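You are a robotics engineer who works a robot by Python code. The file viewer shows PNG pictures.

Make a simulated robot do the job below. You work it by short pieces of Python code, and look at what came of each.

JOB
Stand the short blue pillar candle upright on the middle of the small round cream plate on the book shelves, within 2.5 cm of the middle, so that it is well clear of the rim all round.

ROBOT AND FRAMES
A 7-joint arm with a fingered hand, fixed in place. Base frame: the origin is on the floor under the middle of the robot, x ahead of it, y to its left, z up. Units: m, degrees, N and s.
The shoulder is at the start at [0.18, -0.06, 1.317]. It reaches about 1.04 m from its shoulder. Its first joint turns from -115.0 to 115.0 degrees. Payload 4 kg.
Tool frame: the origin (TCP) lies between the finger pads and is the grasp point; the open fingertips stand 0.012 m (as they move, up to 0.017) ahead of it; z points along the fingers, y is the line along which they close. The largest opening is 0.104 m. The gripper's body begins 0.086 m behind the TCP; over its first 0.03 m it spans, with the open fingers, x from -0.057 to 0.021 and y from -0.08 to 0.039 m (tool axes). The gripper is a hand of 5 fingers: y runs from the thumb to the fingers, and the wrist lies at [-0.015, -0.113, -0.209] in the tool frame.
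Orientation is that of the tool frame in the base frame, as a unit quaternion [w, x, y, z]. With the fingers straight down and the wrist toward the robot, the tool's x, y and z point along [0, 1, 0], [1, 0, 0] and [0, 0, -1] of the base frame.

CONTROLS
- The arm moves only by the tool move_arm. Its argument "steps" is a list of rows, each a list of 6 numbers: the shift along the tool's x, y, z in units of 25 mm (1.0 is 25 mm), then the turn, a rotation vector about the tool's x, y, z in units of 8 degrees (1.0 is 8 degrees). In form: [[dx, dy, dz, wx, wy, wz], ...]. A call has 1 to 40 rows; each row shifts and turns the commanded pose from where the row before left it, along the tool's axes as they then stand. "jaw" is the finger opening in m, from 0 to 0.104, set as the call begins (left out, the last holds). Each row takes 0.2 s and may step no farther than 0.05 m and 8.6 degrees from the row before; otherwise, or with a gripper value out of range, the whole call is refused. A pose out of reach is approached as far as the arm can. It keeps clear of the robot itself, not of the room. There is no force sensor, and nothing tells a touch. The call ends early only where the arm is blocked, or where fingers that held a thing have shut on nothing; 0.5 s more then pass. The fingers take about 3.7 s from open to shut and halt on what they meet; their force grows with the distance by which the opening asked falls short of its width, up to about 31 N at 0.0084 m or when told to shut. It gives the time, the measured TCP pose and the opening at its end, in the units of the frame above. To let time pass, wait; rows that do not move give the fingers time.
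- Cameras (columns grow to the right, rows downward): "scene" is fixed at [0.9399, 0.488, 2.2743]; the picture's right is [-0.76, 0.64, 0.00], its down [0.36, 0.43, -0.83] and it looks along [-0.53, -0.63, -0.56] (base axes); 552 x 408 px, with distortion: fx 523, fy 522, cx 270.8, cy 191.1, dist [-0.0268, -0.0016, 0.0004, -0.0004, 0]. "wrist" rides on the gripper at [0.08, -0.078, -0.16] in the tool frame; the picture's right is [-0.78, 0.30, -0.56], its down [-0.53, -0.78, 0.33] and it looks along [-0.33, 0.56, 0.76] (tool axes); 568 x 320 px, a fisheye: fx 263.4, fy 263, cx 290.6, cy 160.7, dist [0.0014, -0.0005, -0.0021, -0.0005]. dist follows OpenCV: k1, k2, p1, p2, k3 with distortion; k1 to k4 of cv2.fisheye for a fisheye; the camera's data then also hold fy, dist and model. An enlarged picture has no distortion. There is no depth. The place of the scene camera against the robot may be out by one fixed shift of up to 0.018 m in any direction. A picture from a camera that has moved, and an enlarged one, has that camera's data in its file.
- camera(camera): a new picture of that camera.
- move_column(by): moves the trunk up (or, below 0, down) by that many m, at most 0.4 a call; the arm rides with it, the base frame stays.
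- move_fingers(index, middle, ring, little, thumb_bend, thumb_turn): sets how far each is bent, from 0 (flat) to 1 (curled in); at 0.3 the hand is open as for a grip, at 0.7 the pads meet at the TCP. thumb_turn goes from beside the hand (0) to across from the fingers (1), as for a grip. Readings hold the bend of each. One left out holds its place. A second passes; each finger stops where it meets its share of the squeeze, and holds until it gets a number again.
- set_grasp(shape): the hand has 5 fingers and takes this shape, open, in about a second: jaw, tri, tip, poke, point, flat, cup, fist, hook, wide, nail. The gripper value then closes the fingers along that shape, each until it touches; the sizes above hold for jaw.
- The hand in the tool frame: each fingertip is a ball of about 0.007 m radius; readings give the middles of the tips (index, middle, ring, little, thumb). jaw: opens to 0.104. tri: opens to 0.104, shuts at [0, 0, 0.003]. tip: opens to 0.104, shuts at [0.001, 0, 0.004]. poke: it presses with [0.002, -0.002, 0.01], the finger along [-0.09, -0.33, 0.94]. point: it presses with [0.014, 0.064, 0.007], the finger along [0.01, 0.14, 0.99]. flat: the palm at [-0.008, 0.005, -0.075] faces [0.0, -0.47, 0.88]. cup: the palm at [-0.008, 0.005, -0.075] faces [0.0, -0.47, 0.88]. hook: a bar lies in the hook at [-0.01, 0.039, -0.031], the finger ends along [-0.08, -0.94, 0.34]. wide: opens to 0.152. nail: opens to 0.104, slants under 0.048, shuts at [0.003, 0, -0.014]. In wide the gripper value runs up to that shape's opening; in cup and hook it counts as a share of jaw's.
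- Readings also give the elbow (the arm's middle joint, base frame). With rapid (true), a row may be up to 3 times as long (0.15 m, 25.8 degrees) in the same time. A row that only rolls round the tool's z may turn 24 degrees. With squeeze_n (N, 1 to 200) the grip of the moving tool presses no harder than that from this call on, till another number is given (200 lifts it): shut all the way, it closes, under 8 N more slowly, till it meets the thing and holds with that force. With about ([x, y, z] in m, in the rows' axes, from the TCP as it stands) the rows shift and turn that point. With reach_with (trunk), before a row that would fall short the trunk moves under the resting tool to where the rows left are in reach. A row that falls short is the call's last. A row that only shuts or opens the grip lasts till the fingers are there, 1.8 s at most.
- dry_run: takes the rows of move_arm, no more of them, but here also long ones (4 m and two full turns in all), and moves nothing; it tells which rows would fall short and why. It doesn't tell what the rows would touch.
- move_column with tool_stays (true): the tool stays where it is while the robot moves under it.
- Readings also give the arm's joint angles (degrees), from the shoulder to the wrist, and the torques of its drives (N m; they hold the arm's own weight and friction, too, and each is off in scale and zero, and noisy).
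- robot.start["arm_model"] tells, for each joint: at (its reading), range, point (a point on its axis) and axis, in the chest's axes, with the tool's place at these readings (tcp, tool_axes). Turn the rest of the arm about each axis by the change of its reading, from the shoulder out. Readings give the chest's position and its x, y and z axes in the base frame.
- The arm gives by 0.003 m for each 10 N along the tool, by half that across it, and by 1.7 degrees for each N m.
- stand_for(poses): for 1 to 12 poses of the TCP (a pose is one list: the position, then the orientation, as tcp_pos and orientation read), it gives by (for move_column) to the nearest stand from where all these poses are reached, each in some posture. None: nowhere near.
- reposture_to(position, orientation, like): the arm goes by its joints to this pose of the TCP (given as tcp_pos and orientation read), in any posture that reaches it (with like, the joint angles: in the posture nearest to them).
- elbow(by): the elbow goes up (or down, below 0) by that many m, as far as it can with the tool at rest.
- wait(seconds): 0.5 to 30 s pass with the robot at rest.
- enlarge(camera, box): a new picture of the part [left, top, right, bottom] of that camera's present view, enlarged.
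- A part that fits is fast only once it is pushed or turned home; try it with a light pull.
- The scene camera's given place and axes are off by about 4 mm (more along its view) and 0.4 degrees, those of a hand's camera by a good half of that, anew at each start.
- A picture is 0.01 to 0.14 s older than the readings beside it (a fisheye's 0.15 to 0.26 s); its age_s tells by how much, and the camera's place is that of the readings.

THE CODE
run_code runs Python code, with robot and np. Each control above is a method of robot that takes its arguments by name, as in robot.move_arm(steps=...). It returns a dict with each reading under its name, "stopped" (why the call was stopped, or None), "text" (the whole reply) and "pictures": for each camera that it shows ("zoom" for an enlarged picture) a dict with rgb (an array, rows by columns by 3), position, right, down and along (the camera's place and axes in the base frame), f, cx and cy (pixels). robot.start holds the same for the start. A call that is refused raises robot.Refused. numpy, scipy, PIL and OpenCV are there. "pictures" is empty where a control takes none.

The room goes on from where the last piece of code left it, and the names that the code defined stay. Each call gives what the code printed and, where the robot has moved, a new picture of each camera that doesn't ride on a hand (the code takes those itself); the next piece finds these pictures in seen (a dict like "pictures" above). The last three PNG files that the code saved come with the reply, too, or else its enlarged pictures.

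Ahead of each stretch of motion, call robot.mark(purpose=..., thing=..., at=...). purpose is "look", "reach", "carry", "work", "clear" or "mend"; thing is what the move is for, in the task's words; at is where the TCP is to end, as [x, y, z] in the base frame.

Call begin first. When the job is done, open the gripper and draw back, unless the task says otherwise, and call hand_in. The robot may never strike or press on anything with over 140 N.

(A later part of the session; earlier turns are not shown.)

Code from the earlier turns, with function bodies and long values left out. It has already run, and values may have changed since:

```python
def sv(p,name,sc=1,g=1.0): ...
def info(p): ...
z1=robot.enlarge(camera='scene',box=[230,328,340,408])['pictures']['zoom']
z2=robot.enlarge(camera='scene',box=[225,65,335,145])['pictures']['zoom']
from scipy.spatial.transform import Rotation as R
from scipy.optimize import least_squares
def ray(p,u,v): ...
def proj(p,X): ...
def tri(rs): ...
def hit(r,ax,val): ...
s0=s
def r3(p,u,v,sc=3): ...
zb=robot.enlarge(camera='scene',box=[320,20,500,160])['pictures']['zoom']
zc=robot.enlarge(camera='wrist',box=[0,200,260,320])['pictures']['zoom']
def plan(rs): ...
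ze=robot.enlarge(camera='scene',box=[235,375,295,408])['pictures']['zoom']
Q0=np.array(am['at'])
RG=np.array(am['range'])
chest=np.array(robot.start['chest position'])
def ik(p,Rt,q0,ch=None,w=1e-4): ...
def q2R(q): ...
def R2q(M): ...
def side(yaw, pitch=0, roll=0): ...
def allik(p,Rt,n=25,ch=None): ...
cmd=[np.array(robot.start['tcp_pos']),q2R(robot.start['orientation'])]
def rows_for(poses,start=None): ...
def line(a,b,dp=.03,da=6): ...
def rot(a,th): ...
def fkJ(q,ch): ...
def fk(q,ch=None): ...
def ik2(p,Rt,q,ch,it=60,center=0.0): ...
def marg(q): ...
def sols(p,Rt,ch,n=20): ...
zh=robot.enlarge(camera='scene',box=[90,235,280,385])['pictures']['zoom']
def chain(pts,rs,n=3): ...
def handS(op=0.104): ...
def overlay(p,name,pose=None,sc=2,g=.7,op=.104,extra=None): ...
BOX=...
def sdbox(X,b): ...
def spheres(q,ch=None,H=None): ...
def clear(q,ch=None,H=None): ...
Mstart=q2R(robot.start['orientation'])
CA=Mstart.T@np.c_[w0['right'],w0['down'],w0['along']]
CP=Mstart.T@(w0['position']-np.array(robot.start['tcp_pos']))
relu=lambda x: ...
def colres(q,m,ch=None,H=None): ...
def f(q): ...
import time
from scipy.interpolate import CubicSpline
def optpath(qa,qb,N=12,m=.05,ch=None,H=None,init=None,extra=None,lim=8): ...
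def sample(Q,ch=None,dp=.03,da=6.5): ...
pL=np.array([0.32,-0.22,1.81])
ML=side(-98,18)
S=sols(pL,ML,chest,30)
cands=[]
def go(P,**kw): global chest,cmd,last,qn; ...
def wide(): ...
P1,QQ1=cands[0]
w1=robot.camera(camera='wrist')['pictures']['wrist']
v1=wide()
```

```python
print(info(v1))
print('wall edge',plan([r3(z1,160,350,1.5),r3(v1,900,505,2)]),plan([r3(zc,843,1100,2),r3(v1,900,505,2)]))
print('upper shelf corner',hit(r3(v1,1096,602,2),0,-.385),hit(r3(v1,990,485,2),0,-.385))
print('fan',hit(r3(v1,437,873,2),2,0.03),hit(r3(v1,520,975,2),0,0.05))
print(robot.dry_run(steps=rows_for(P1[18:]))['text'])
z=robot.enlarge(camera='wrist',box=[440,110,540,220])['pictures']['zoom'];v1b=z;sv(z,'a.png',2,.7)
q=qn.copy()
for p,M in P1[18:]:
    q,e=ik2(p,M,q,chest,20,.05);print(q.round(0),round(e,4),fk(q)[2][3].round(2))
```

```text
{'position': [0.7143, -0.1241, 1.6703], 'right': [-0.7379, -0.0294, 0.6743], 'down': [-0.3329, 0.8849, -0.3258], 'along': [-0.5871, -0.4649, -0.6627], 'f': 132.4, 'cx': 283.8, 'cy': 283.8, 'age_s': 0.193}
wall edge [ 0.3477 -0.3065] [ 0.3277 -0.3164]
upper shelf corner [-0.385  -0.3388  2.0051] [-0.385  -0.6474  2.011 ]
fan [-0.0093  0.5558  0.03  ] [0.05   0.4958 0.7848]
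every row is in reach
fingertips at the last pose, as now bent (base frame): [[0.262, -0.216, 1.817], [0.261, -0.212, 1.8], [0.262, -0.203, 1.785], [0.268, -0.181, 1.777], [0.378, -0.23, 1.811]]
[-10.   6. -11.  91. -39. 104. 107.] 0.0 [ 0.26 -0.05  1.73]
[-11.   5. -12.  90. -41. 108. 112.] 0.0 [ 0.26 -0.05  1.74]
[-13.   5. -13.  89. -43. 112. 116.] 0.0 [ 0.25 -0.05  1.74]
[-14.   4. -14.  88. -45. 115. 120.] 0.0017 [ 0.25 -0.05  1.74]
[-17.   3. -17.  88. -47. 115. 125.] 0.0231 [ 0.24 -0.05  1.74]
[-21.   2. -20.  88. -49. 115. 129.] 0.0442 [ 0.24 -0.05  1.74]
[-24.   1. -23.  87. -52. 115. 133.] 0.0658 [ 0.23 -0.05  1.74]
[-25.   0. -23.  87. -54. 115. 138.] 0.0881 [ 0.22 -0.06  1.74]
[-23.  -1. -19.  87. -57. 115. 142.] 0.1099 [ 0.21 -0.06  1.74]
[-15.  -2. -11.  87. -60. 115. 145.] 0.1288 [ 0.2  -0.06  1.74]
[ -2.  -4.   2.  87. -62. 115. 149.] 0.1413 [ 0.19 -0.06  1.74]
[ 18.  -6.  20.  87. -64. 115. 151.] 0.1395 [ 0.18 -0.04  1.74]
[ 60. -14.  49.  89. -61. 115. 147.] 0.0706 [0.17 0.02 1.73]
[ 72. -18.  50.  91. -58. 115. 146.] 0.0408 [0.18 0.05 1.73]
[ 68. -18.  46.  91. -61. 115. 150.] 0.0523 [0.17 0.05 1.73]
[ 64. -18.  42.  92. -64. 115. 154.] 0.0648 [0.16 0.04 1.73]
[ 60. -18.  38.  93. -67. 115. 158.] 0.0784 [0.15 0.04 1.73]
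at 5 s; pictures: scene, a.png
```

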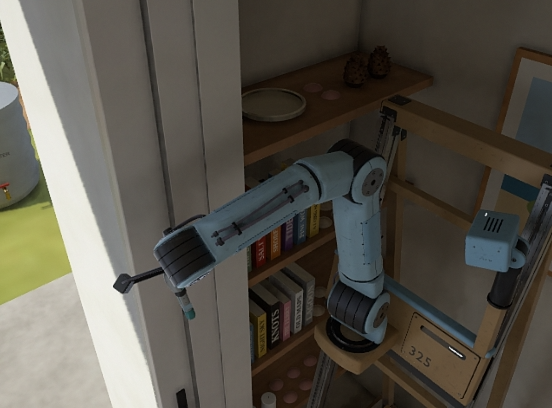

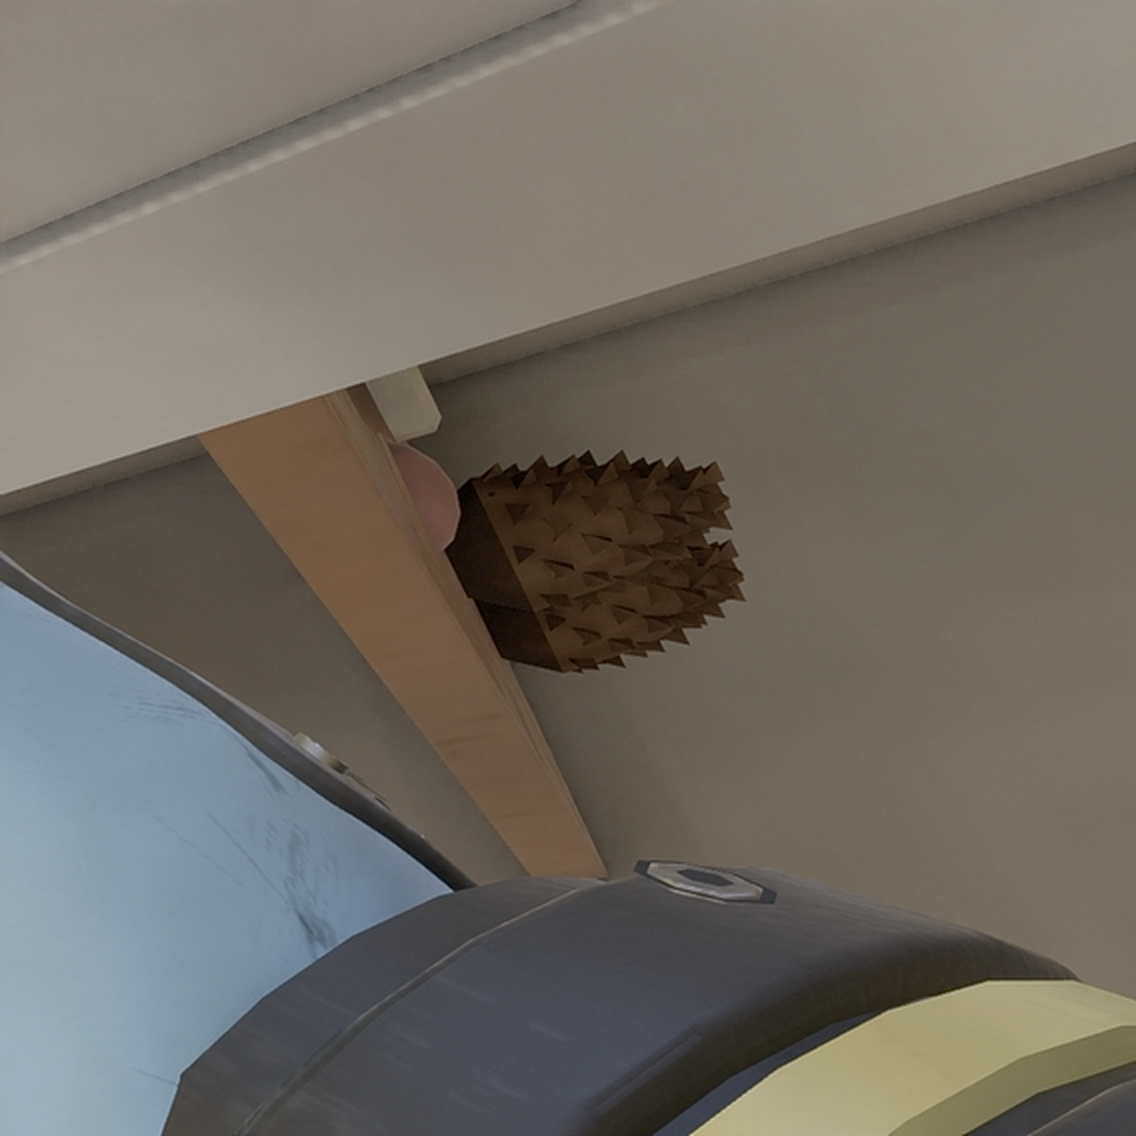

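```python
BOX['upper']=([-1,-2,1.995],[0.4,-0.33,3])
go(P1[18:]);print(clear(qn))
w2=robot.camera(camera='wrist')['pictures']['wrist'];sv(w2,'a.png',2.5,.7)
v2=wide();sv(v2,'b.png',2,.7)
```

```text
clock: 10.4
tcp_pos: [0.3197, -0.2197, 1.8123]
orientation: [-0.443, -0.53, 0.611, -0.387]
gripper_width: 0.1038
shape: jaw
bend: [0.3, 0.3, 0.3, 0.3, 0.3, 0.97]
fingertips: [[0.0059, 0.0578, 0.0036], [-0.0113, 0.0591, 0.0037], [-0.0283, 0.0586, 0.0006], [-0.0434, 0.0571, -0.0185], [-0.0008, -0.0592, 0.0021]]
joint angles: [-79.2, 43.4, -139.9, 92.1, -43.6, 91.5, 138.4]
joint torques: [-0.88, -12.13, -3.52, -7.53, -1.22, -0.76, 0.03]
elbow: [0.2551, 0.2007, 1.644]
joints allow a turn about the tool's z of: [50.0, -30.0]
trunk travel left (down, up): [-0.852, 0.058]
chest position: [0.1807, 0.0001, 1.3168]
chest axes: [[1.0, 0.0, -0.0005], [0.0, 1.0, -0.0002], [0.0005, 0.0002, 1.0]]
err [-0.0003  0.0003  0.0023] [-0.0794 -0.1817  0.0175]
{'wall': 0.067, 'shelves': 0.136, 'upper': 0.199, 'back': 0.382, 'frame': 0.12, 'head': 0.024}
at 10 s; pictures: scene, a.png, b.png
```

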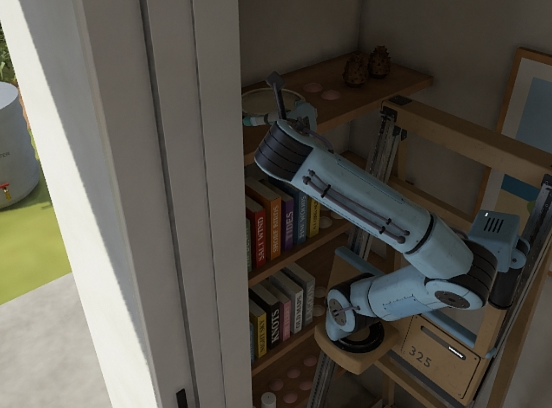

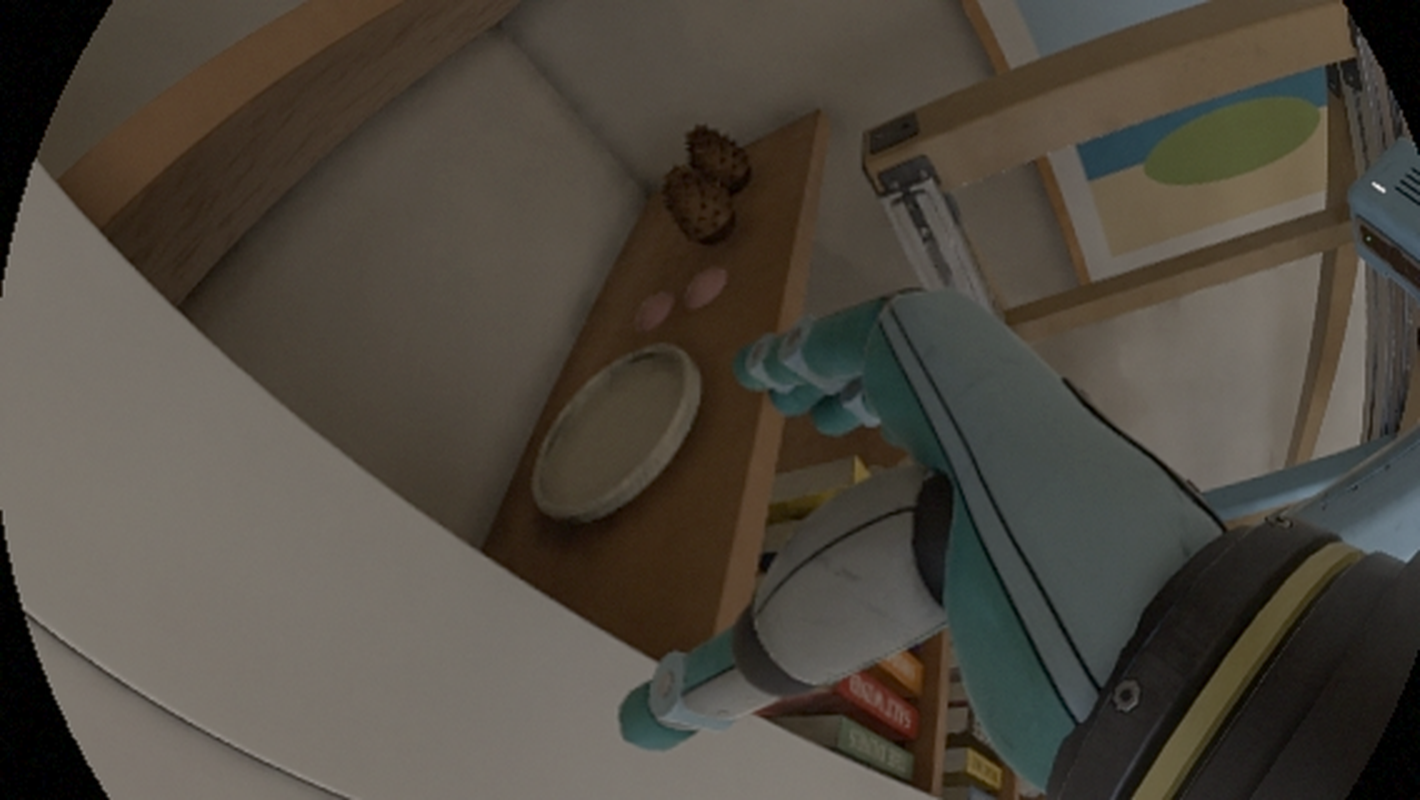

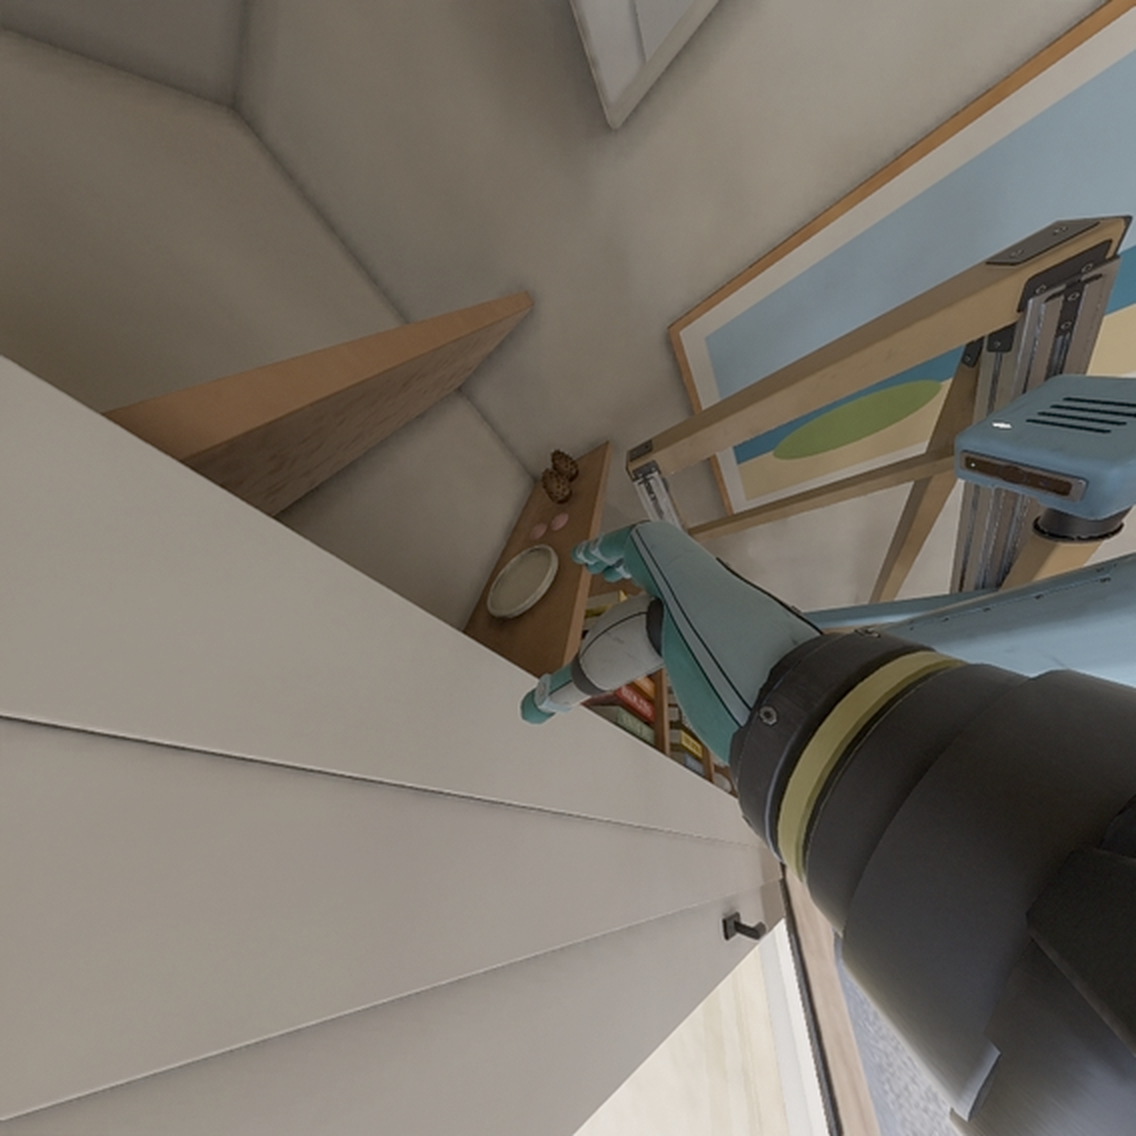

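```python
def Z(cam,box,name,sc=2,g=.65):
    z=robot.enlarge(camera=cam,box=box)['pictures']['zoom'];sv(z,name+'.png',sc,g);return z
s2a=Z('scene',[235,140,415,275],'a')
v2a=Z('wrist',[280,220,440,320],'b')
v2b=Z('wrist',[180,100,330,270],'c')
print(info(v2a))
```

```text
{'position': [0.4149, -0.1054, 1.9372], 'right': [-0.1888, 0.8025, -0.5661], 'down': [0.749, -0.2551, -0.6115], 'along': [-0.635, -0.5394, -0.5528], 'f': 716.0, 'cx': 32.9, 'cy': -83.9, 'age_s': 0.185}
at 10 s; pictures: a.png, b.png, c.png
```

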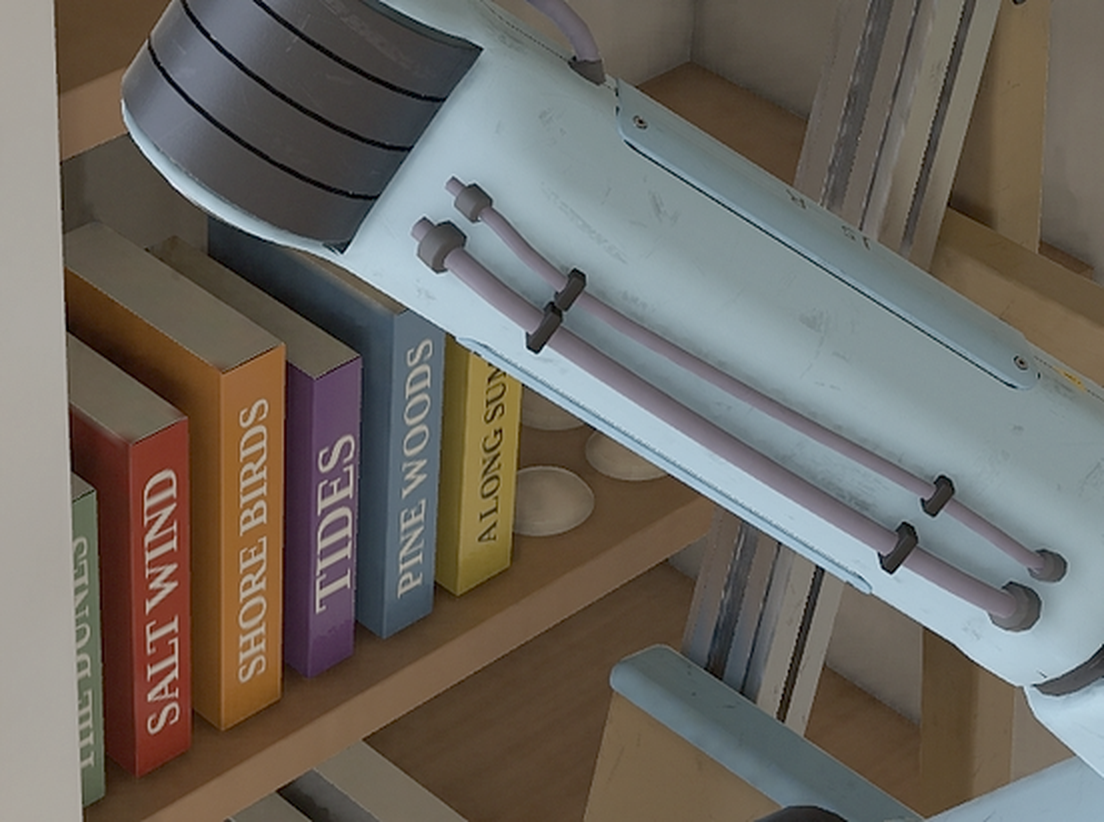

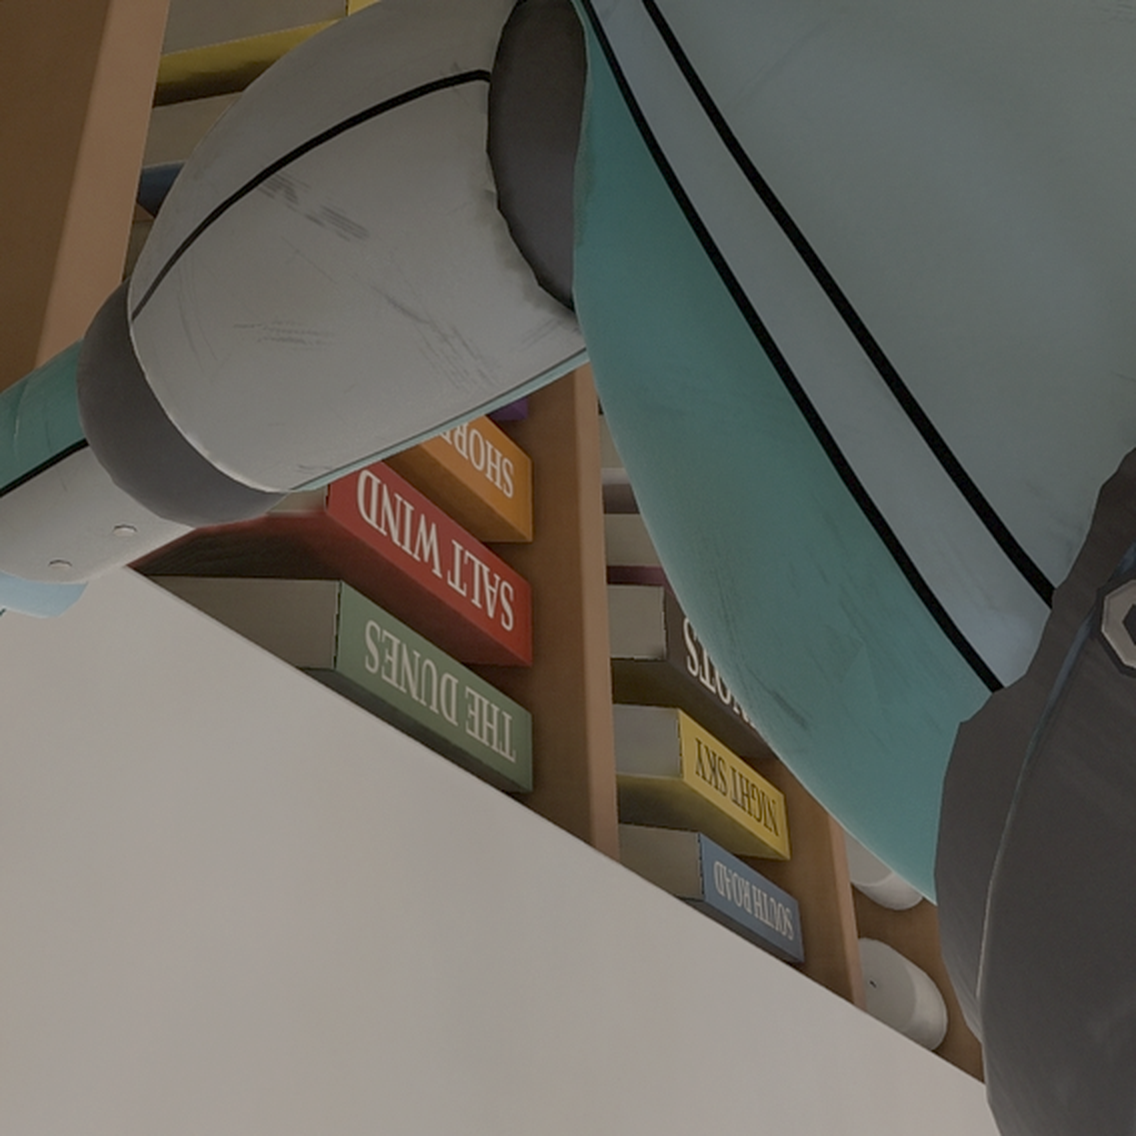

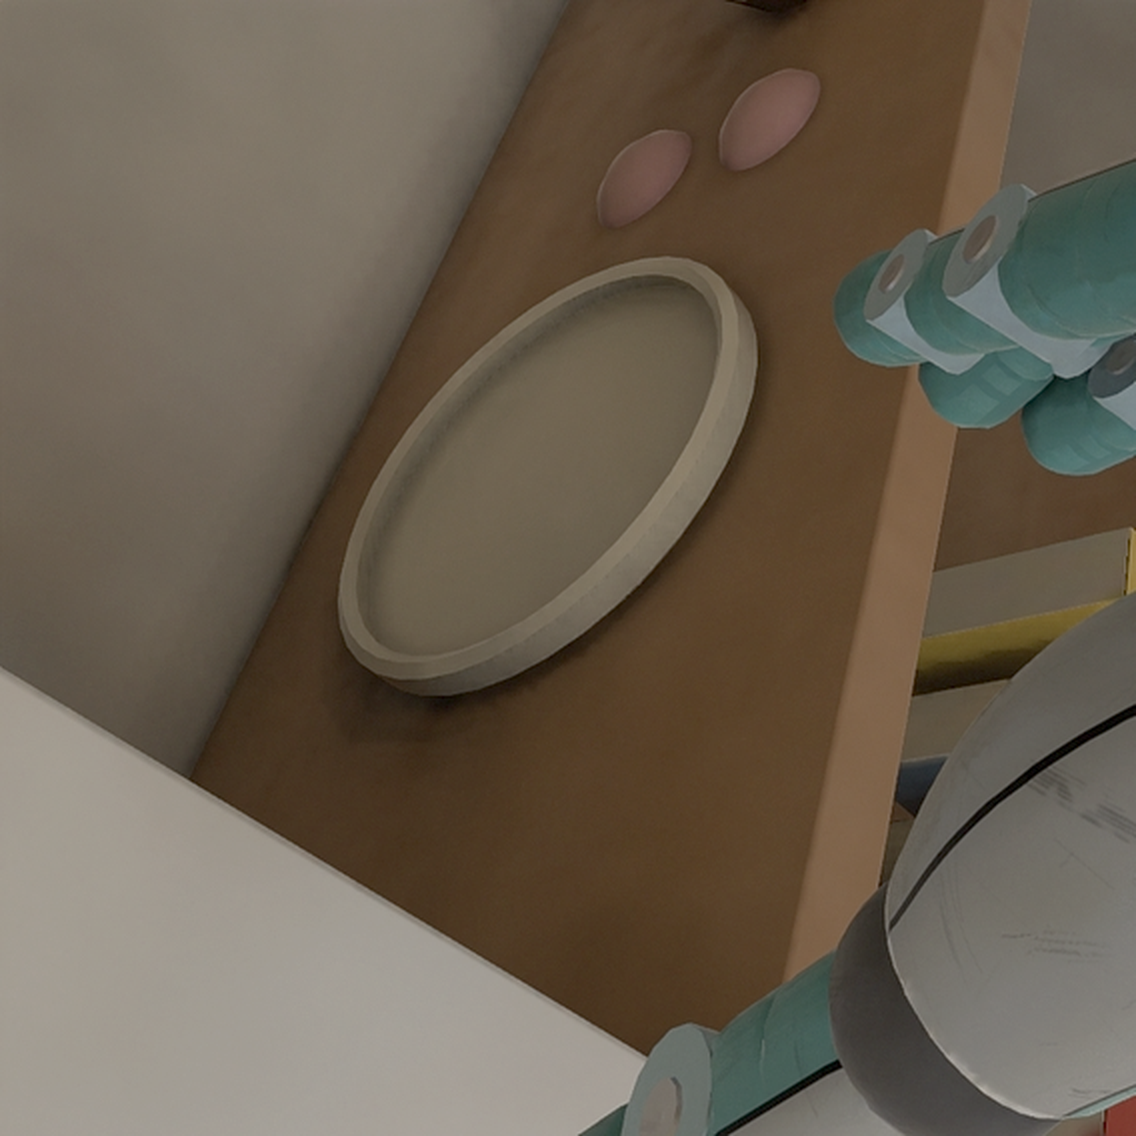

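```python
v2c=Z('wrist',[240,25,390,150],'a')
v2d=Z('wrist',[10,0,210,130],'b')
s2b=Z('scene',[230,60,340,185],'c')
print(info(v2c),info(v2d),info(s2b))
```

```text
{'position': [0.4149, -0.1054, 1.9372], 'right': [-0.1888, 0.8025, -0.5661], 'down': [0.749, -0.2551, -0.6115], 'along': [-0.635, -0.5394, -0.5528], 'f': 870.8, 'cx': 186.1, 'cy': 562.6, 'age_s': 0.185} {'position': [0.4149, -0.1054, 1.9372], 'right': [-0.1888, 0.8025, -0.5661], 'down': [0.749, -0.2551, -0.6115], 'along': [-0.635, -0.5394, -0.5528], 'f': 280.7, 'cx': 601.8, 'cy': 601.8, 'age_s': 0.185} {'position': [0.9399, 0.488, 2.2743], 'right': [-0.7649, 0.6442, 0.0], 'down': [0.3605, 0.4281, -0.8287], 'along': [-0.5338, -0.6339, -0.5597], 'f': 1709.9, 'cx': 229.3, 'cy': 430.6, 'age_s': 0.1}
at 10 s; pictures: a.png, b.png, c.png
```

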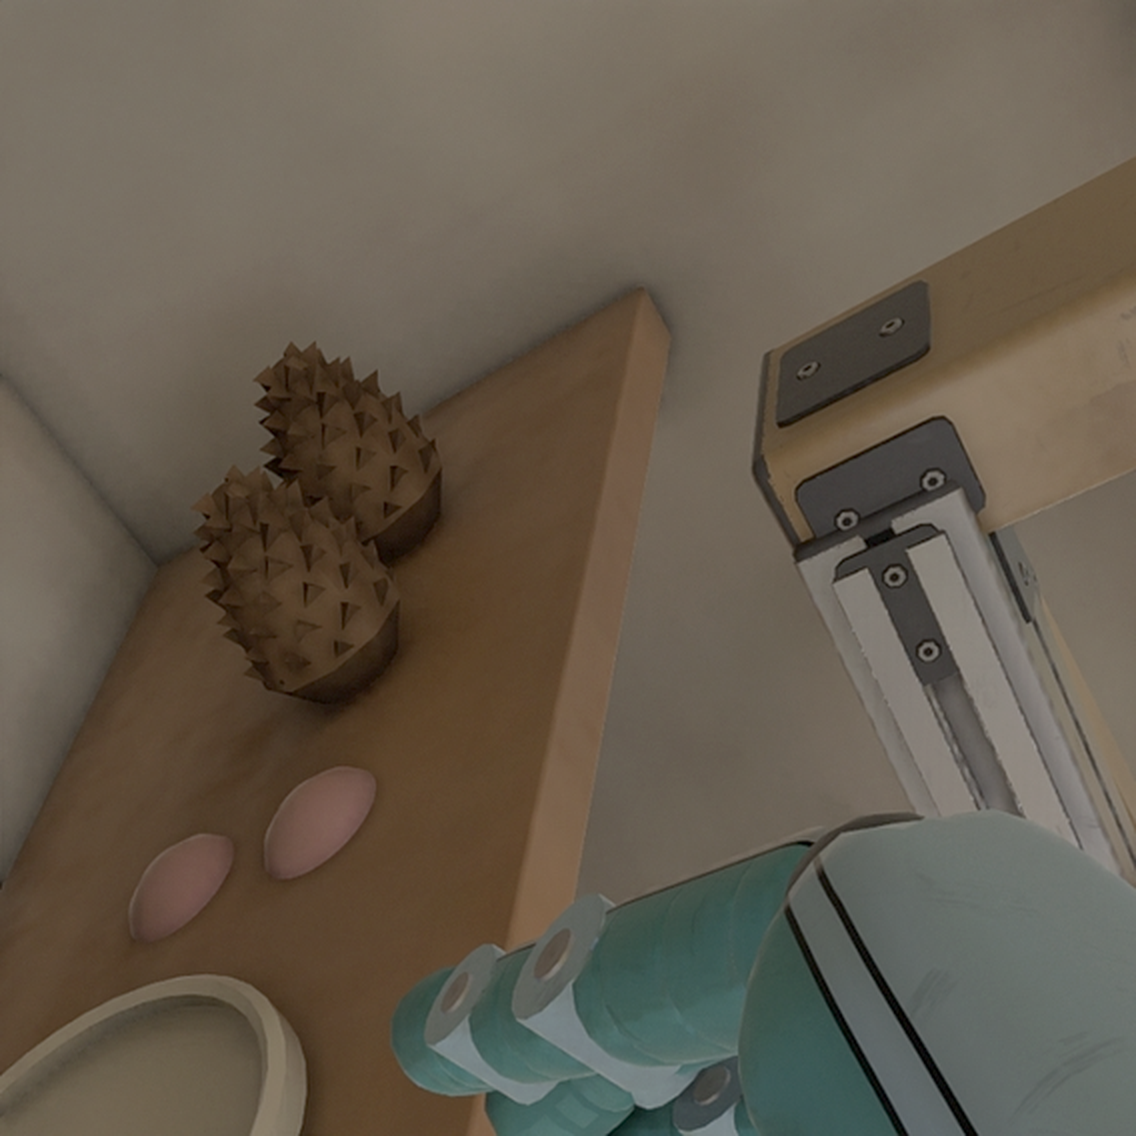

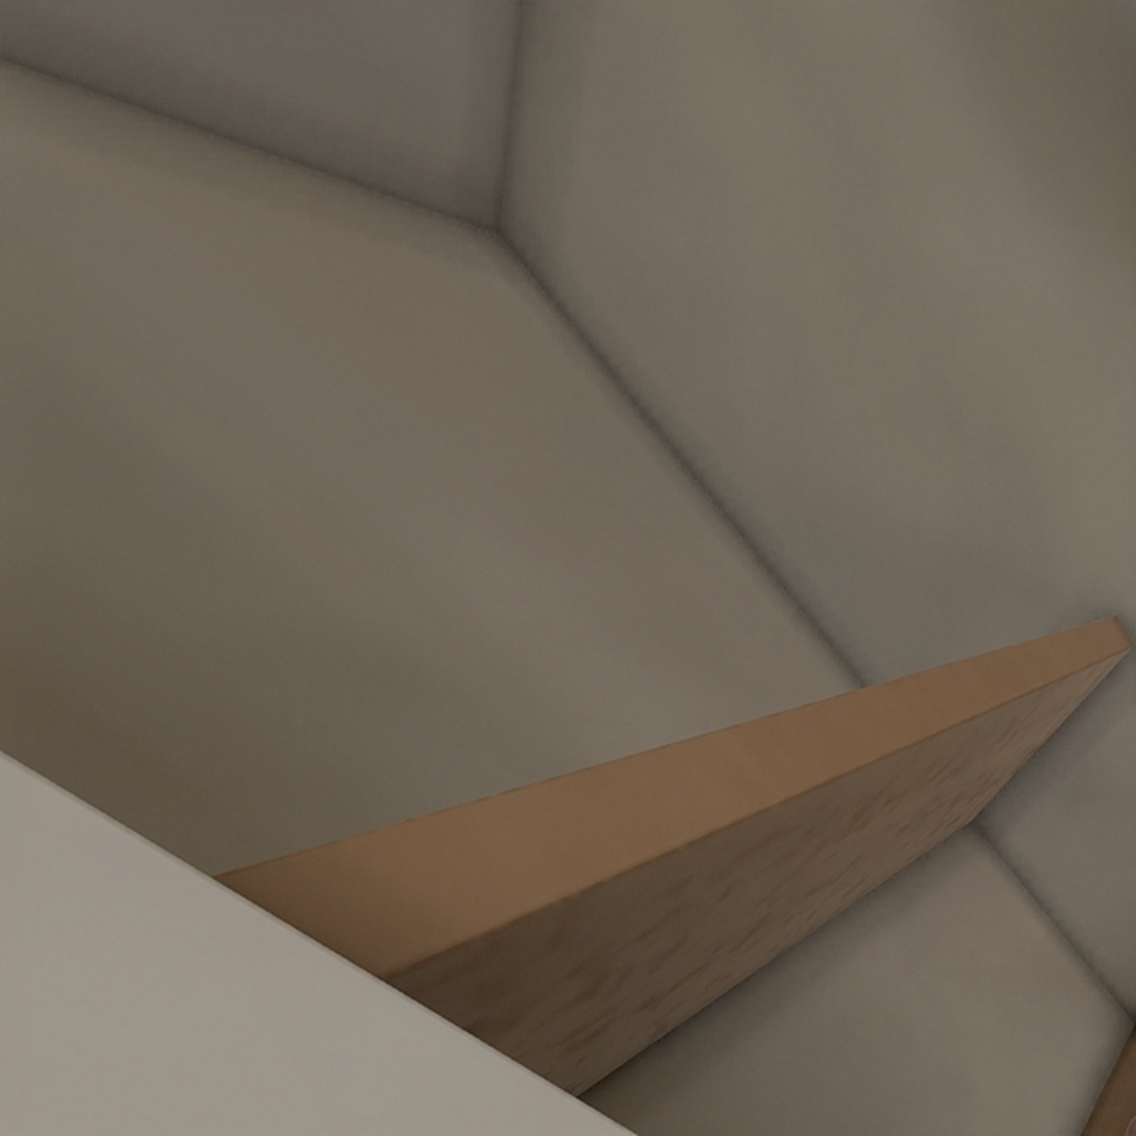

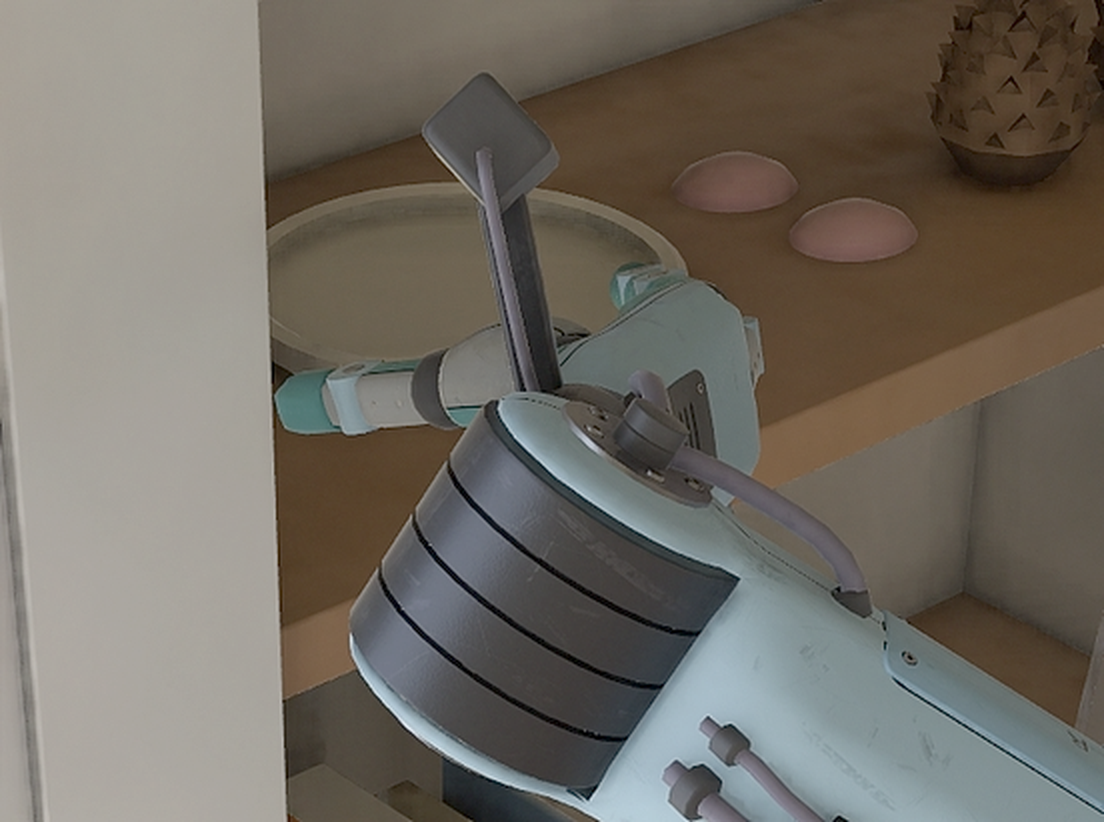

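```python
def iswrist(p): return abs(p['position'][2]-2.2743)>1e-3
def corr(p,c):
    q=dict(p);A=np.c_[p['right'],p['down'],p['along']]
    if iswrist(p): q['position']=p['position']+A@c[6:9];A=A@R.from_rotvec(c[9:12]).as_matrix()
    else: q['position']=p['position']+c[0:3];A=A@R.from_rotvec(c[3:6]).as_matrix()
    q['right'],q['down'],q['along']=A.T;return q
M2=q2R(last['orientation']);p2=np.array(last['tcp_pos']);ft=np.array(last['fingertips']);ps=np.array(robot.start['tcp_pos'])
KN=[(p2+M2@ft[4],(s2b,297,402,2)),(p2+M2@ft[0],(s2b,630,285,2)),(ps+Mstart@ft[4],(zh,585,612,2)),(ps+Mstart@ft[0],(zh,340,775,2))]
FP=[[(zb,465,460,2),(v2c,807,371,2)],[(zb,511,478,2),(v2c,891,326,2)],[(zb,401,545,2),(v2c,847,520,2)],[(zb,383,646,2),(v2c,928,651,2)],
[(s2a,130,445,2),(v2a,328,512,2)],[(s2a,189,749,2),(v2a,531,585,2)],[(s2a,139,777,2),(v2a,531,665,2)],[(z1,215,233,1.5),(v2a,790,858,2)],[(ze,618,550,2),(zc,800,625,2)]]
G0=dict(yf=-.345,yb=-.655,xe=-.41,zt=1.665,th=.035,zu=2.0,xc=.34,yc=-.31,yaw=0,px=.11,py=-.49,pz=1.69,pr=.085)
PTS=[(lambda g:[g['xe'],g['yf'],g['zt']],[(zb,686,335,2),(v2c,643,288,2)]),(lambda g:[g['xe'],g['yf'],g['zt']-g['th']],[(zb,680,384,2),(v2c,670,335,2)]),
(lambda g:[g['xe'],g['yb'],g['zt']],[(zb,241,183,2),(v2c,160,566,2)]),(lambda g:[g['xe'],g['yf'],g['zu']],[(v2d,1131,646,2),(v1,1096,602,2)]),(lambda g:[g['xe'],g['yb'],g['zu']],[(v2d,973,820,2),(v1,990,485,2)])]
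LNS=[(lambda g:[0,g['yf'],g['zt']],0,[(z2,828,398,1.5),(z2,330,612,1.5),(v2c,508,940,2),(v2b,785,975,2),(v1b,325,395,2),(v1b,603,873,2),(s2b,282,630,2)]),
(lambda g:[0,g['yf'],g['zt']-g['th']],0,[(v1b,200,437,2),(v1b,527,872,2),(s2b,284,700,2),(v2b,880,885,2)]),
(lambda g:[0,g['yb'],g['zt']],0,[(z2,124,178,1.5),(v2b,192,777,2),(v2b,570,0,2)]),
(lambda g:[0,g['yf'],g['zu']],0,[(v2d,385,980,2)]),(lambda g:[0,g['yf'],g['zu']+g['th']],0,[(v2d,220,877,2),(v2d,1115,615,2)]),
(lambda g:[g['xc'],g['yc'],0],2,[(s2b,259,10,2),(s2b,288,810,2),(z1,169,610,1.5),(zc,843,1100,2),(v1b,0,493,2),(v1b,1136,140,2),(v2b,0,668,2),(v2b,645,1057,2),(v2a,985,1085,2),(v2d,0,752,2)])]
RIM=[(z2,u,v,1.5) for u,v in((125,232),(200,197),(340,177),(480,193),(570,232),(609,290),(560,355),(460,390),(330,402),(200,385))]+[(v2b,u,v,2) for u,v in((660,257),(580,279),(500,332),(420,413),(360,510),(339,600),(362,662),(420,678),(500,652),(600,583),(690,470),(738,340),(715,277))]
def bundle(x0=None):
    names=list(G0)
    def f(x):
        c=x[:12];g=dict(zip(names,x[12:]));Y=rot([0,0,1],g['yaw']);r=list(c/np.r_[[.011]*3,[.005]*3,[.002]*3,[.003]*3])+[g['yaw']/.02]
        ry=lambda o:r3(corr(o[0],c),*o[1:])
        def pt(X,o,s=.002):
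            a,d=ry(o);v=X-a;return list(np.cross(d,v/np.linalg.norm(v))/s)
        for X,o in KN: r+=pt(X,o,.002)
        for os in FP:
            X=tri([ry(o) for o in os])[0]
            for o in os: r+=pt(X,o,.0015)
        for fn,os in PTS:
            for o in os: r+=pt(Y@fn(g),o)
        for fn,ax,os in LNS:
            for o in os:
                a,d=ry(o);n=np.cross(Y@fn(g)-a,Y[:,ax]);r.append(d@n/np.linalg.norm(n)/.002)
        th=np.linspace(0,2*np.pi,721);C=np.c_[g['px']+g['pr']*np.cos(th),g['py']+g['pr']*np.sin(th),th*0+g['pz']]
        for o in RIM:
            X=hit(ry(o),2,g['pz']);r.append((np.hypot(X[0]-g['px'],X[1]-g['py'])-g['pr'])/.002)
        return np.array(r)
    r=least_squares(f,np.r_[np.zeros(12),list(G0.values())],loss='soft_l1',x_scale=.01)
    sd=np.sqrt(np.diag(np.linalg.inv(r.jac.T@r.jac)))
    print('rms',np.sqrt(np.mean(r.fun**2)),np.abs(r.fun).max(),'cal',r.x[:12]);print({n:(round(a,4),round(b,4)) for n,a,b in zip(names,r.x[12:].tolist(),sd[12:].tolist())})
    return r.x[:12],dict(zip(names,r.x[12:]))
CAL,G=bundle()
rc=lambda p,u,v,sc=2:r3(corr(p,CAL),u,v,sc)
for os in FP: print(tri([rc(*o) for o in os]))
print('hidden from',hit(rc(v2b,192,777),2,G['zt']),hit(rc(v2b,645,1057),2,G['zt']))
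print('green',hit(rc(v2a,532,790),1,-.368),'blue',hit(rc(v2a,803,960),1,-.368),'candle2',hit(rc(v2a,873,985),1,-.395))
```

```text
rms 0.47740427211252306 2.5596986295573774 cal [-0.012   0.0032 -0.0099 -0.0045 -0.0001  0.0032 -0.0015 -0.0014 -0.0001
 -0.0022 -0.002  -0.0002]
{'yf': (-0.3527, 0.0032), 'yb': (-0.668, 0.0055), 'xe': (-0.4431, 0.0077), 'zt': (1.6489, 0.0021), 'th': (0.0296, 0.0007), 'zu': (2.0184, 0.0013), 'xc': (0.3316, 0.0027), 'yc': (-0.3108, 0.0031), 'yaw': (0.001, 0.0032), 'px': (0.0828, 0.0057), 'py': (-0.5112, 0.007), 'pz': (1.6652, 0.0042), 'pr': (0.0956, 0.0013)}
(array([-0.0706, -0.2179,  1.7318]), [np.float64(0.00018125931538486264), np.float64(0.00018125931538468126)])
(array([-0.0702, -0.1936,  1.7322]), [np.float64(0.00010825370316392007), np.float64(0.00010825370316364859)])
(array([-0.0334, -0.2174,  1.7045]), [np.float64(5.941643509860874e-05), np.float64(5.9416435098493945e-05)])
(array([-0.0223, -0.2116,  1.663 ]), [np.float64(0.00012599361639726434), np.float64(0.00012599361639722392)])
(array([ 0.2517, -0.3747,  1.4459]), [np.float64(9.589830645721565e-05), np.float64(9.589830645712889e-05)])
(array([ 0.2186, -0.3767,  1.2495]), [np.float64(0.00030692238385593976), np.float64(0.00030692238385577665)])
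(array([ 0.2511, -0.3756,  1.252 ]), [np.float64(0.0006505551007450664), np.float64(0.000650555100745297)])
(array([ 0.251 , -0.3773,  0.8517]), [np.float64(0.00025256880975359957), np.float64(0.0002525688097537371)])
(array([ 0.1944, -0.3959,  0.56  ]), [np.float64(0.00029793517241996994), np.float64(0.0002979351724199968)])
hidden from [ 0.186  -0.6675  1.6489] [ 0.2995 -0.3916  1.6489]
green [ 0.3019 -0.368   1.2733] blue [ 0.3027 -0.368   0.8843] candle2 [ 0.2804 -0.395   0.6005]
at 10 s; pictures: none, as the robot has not moved
```

```python
def outlines():
    L=[]
    for z in(.45,.85,1.25,1.65,2.05):
        L.append([[.33,G['yf'],z],[G['xe'],G['yf'],z]])
        L.append([[x,-.51,z] for x in np.linspace(.33,G['xe'],10)])
        for x in(-.4,-.3,-.2,-.1): L.append([[x,-.51,z],[x,-.51,z+.06]])
    return L
s2=robot.camera(camera='scene')['pictures']['scene']
overlay(corr(s0,CAL),'a.png',sc=3,g=.6,extra=outlines());overlay(corr(s2,CAL),'b.png',sc=3,g=.6,extra=outlines());overlay(corr(w1,CAL),'c.png',sc=3,g=.6,extra=outlines())
print(hit(rc(v1,510,1047),2,.45),hit(rc(v1,510,1047),2,.7))
```

```text
[-0.1773  0.8741  0.45  ] [0.0058 0.6693 0.7   ]
at 10 s; pictures: a.png, b.png, c.png
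```

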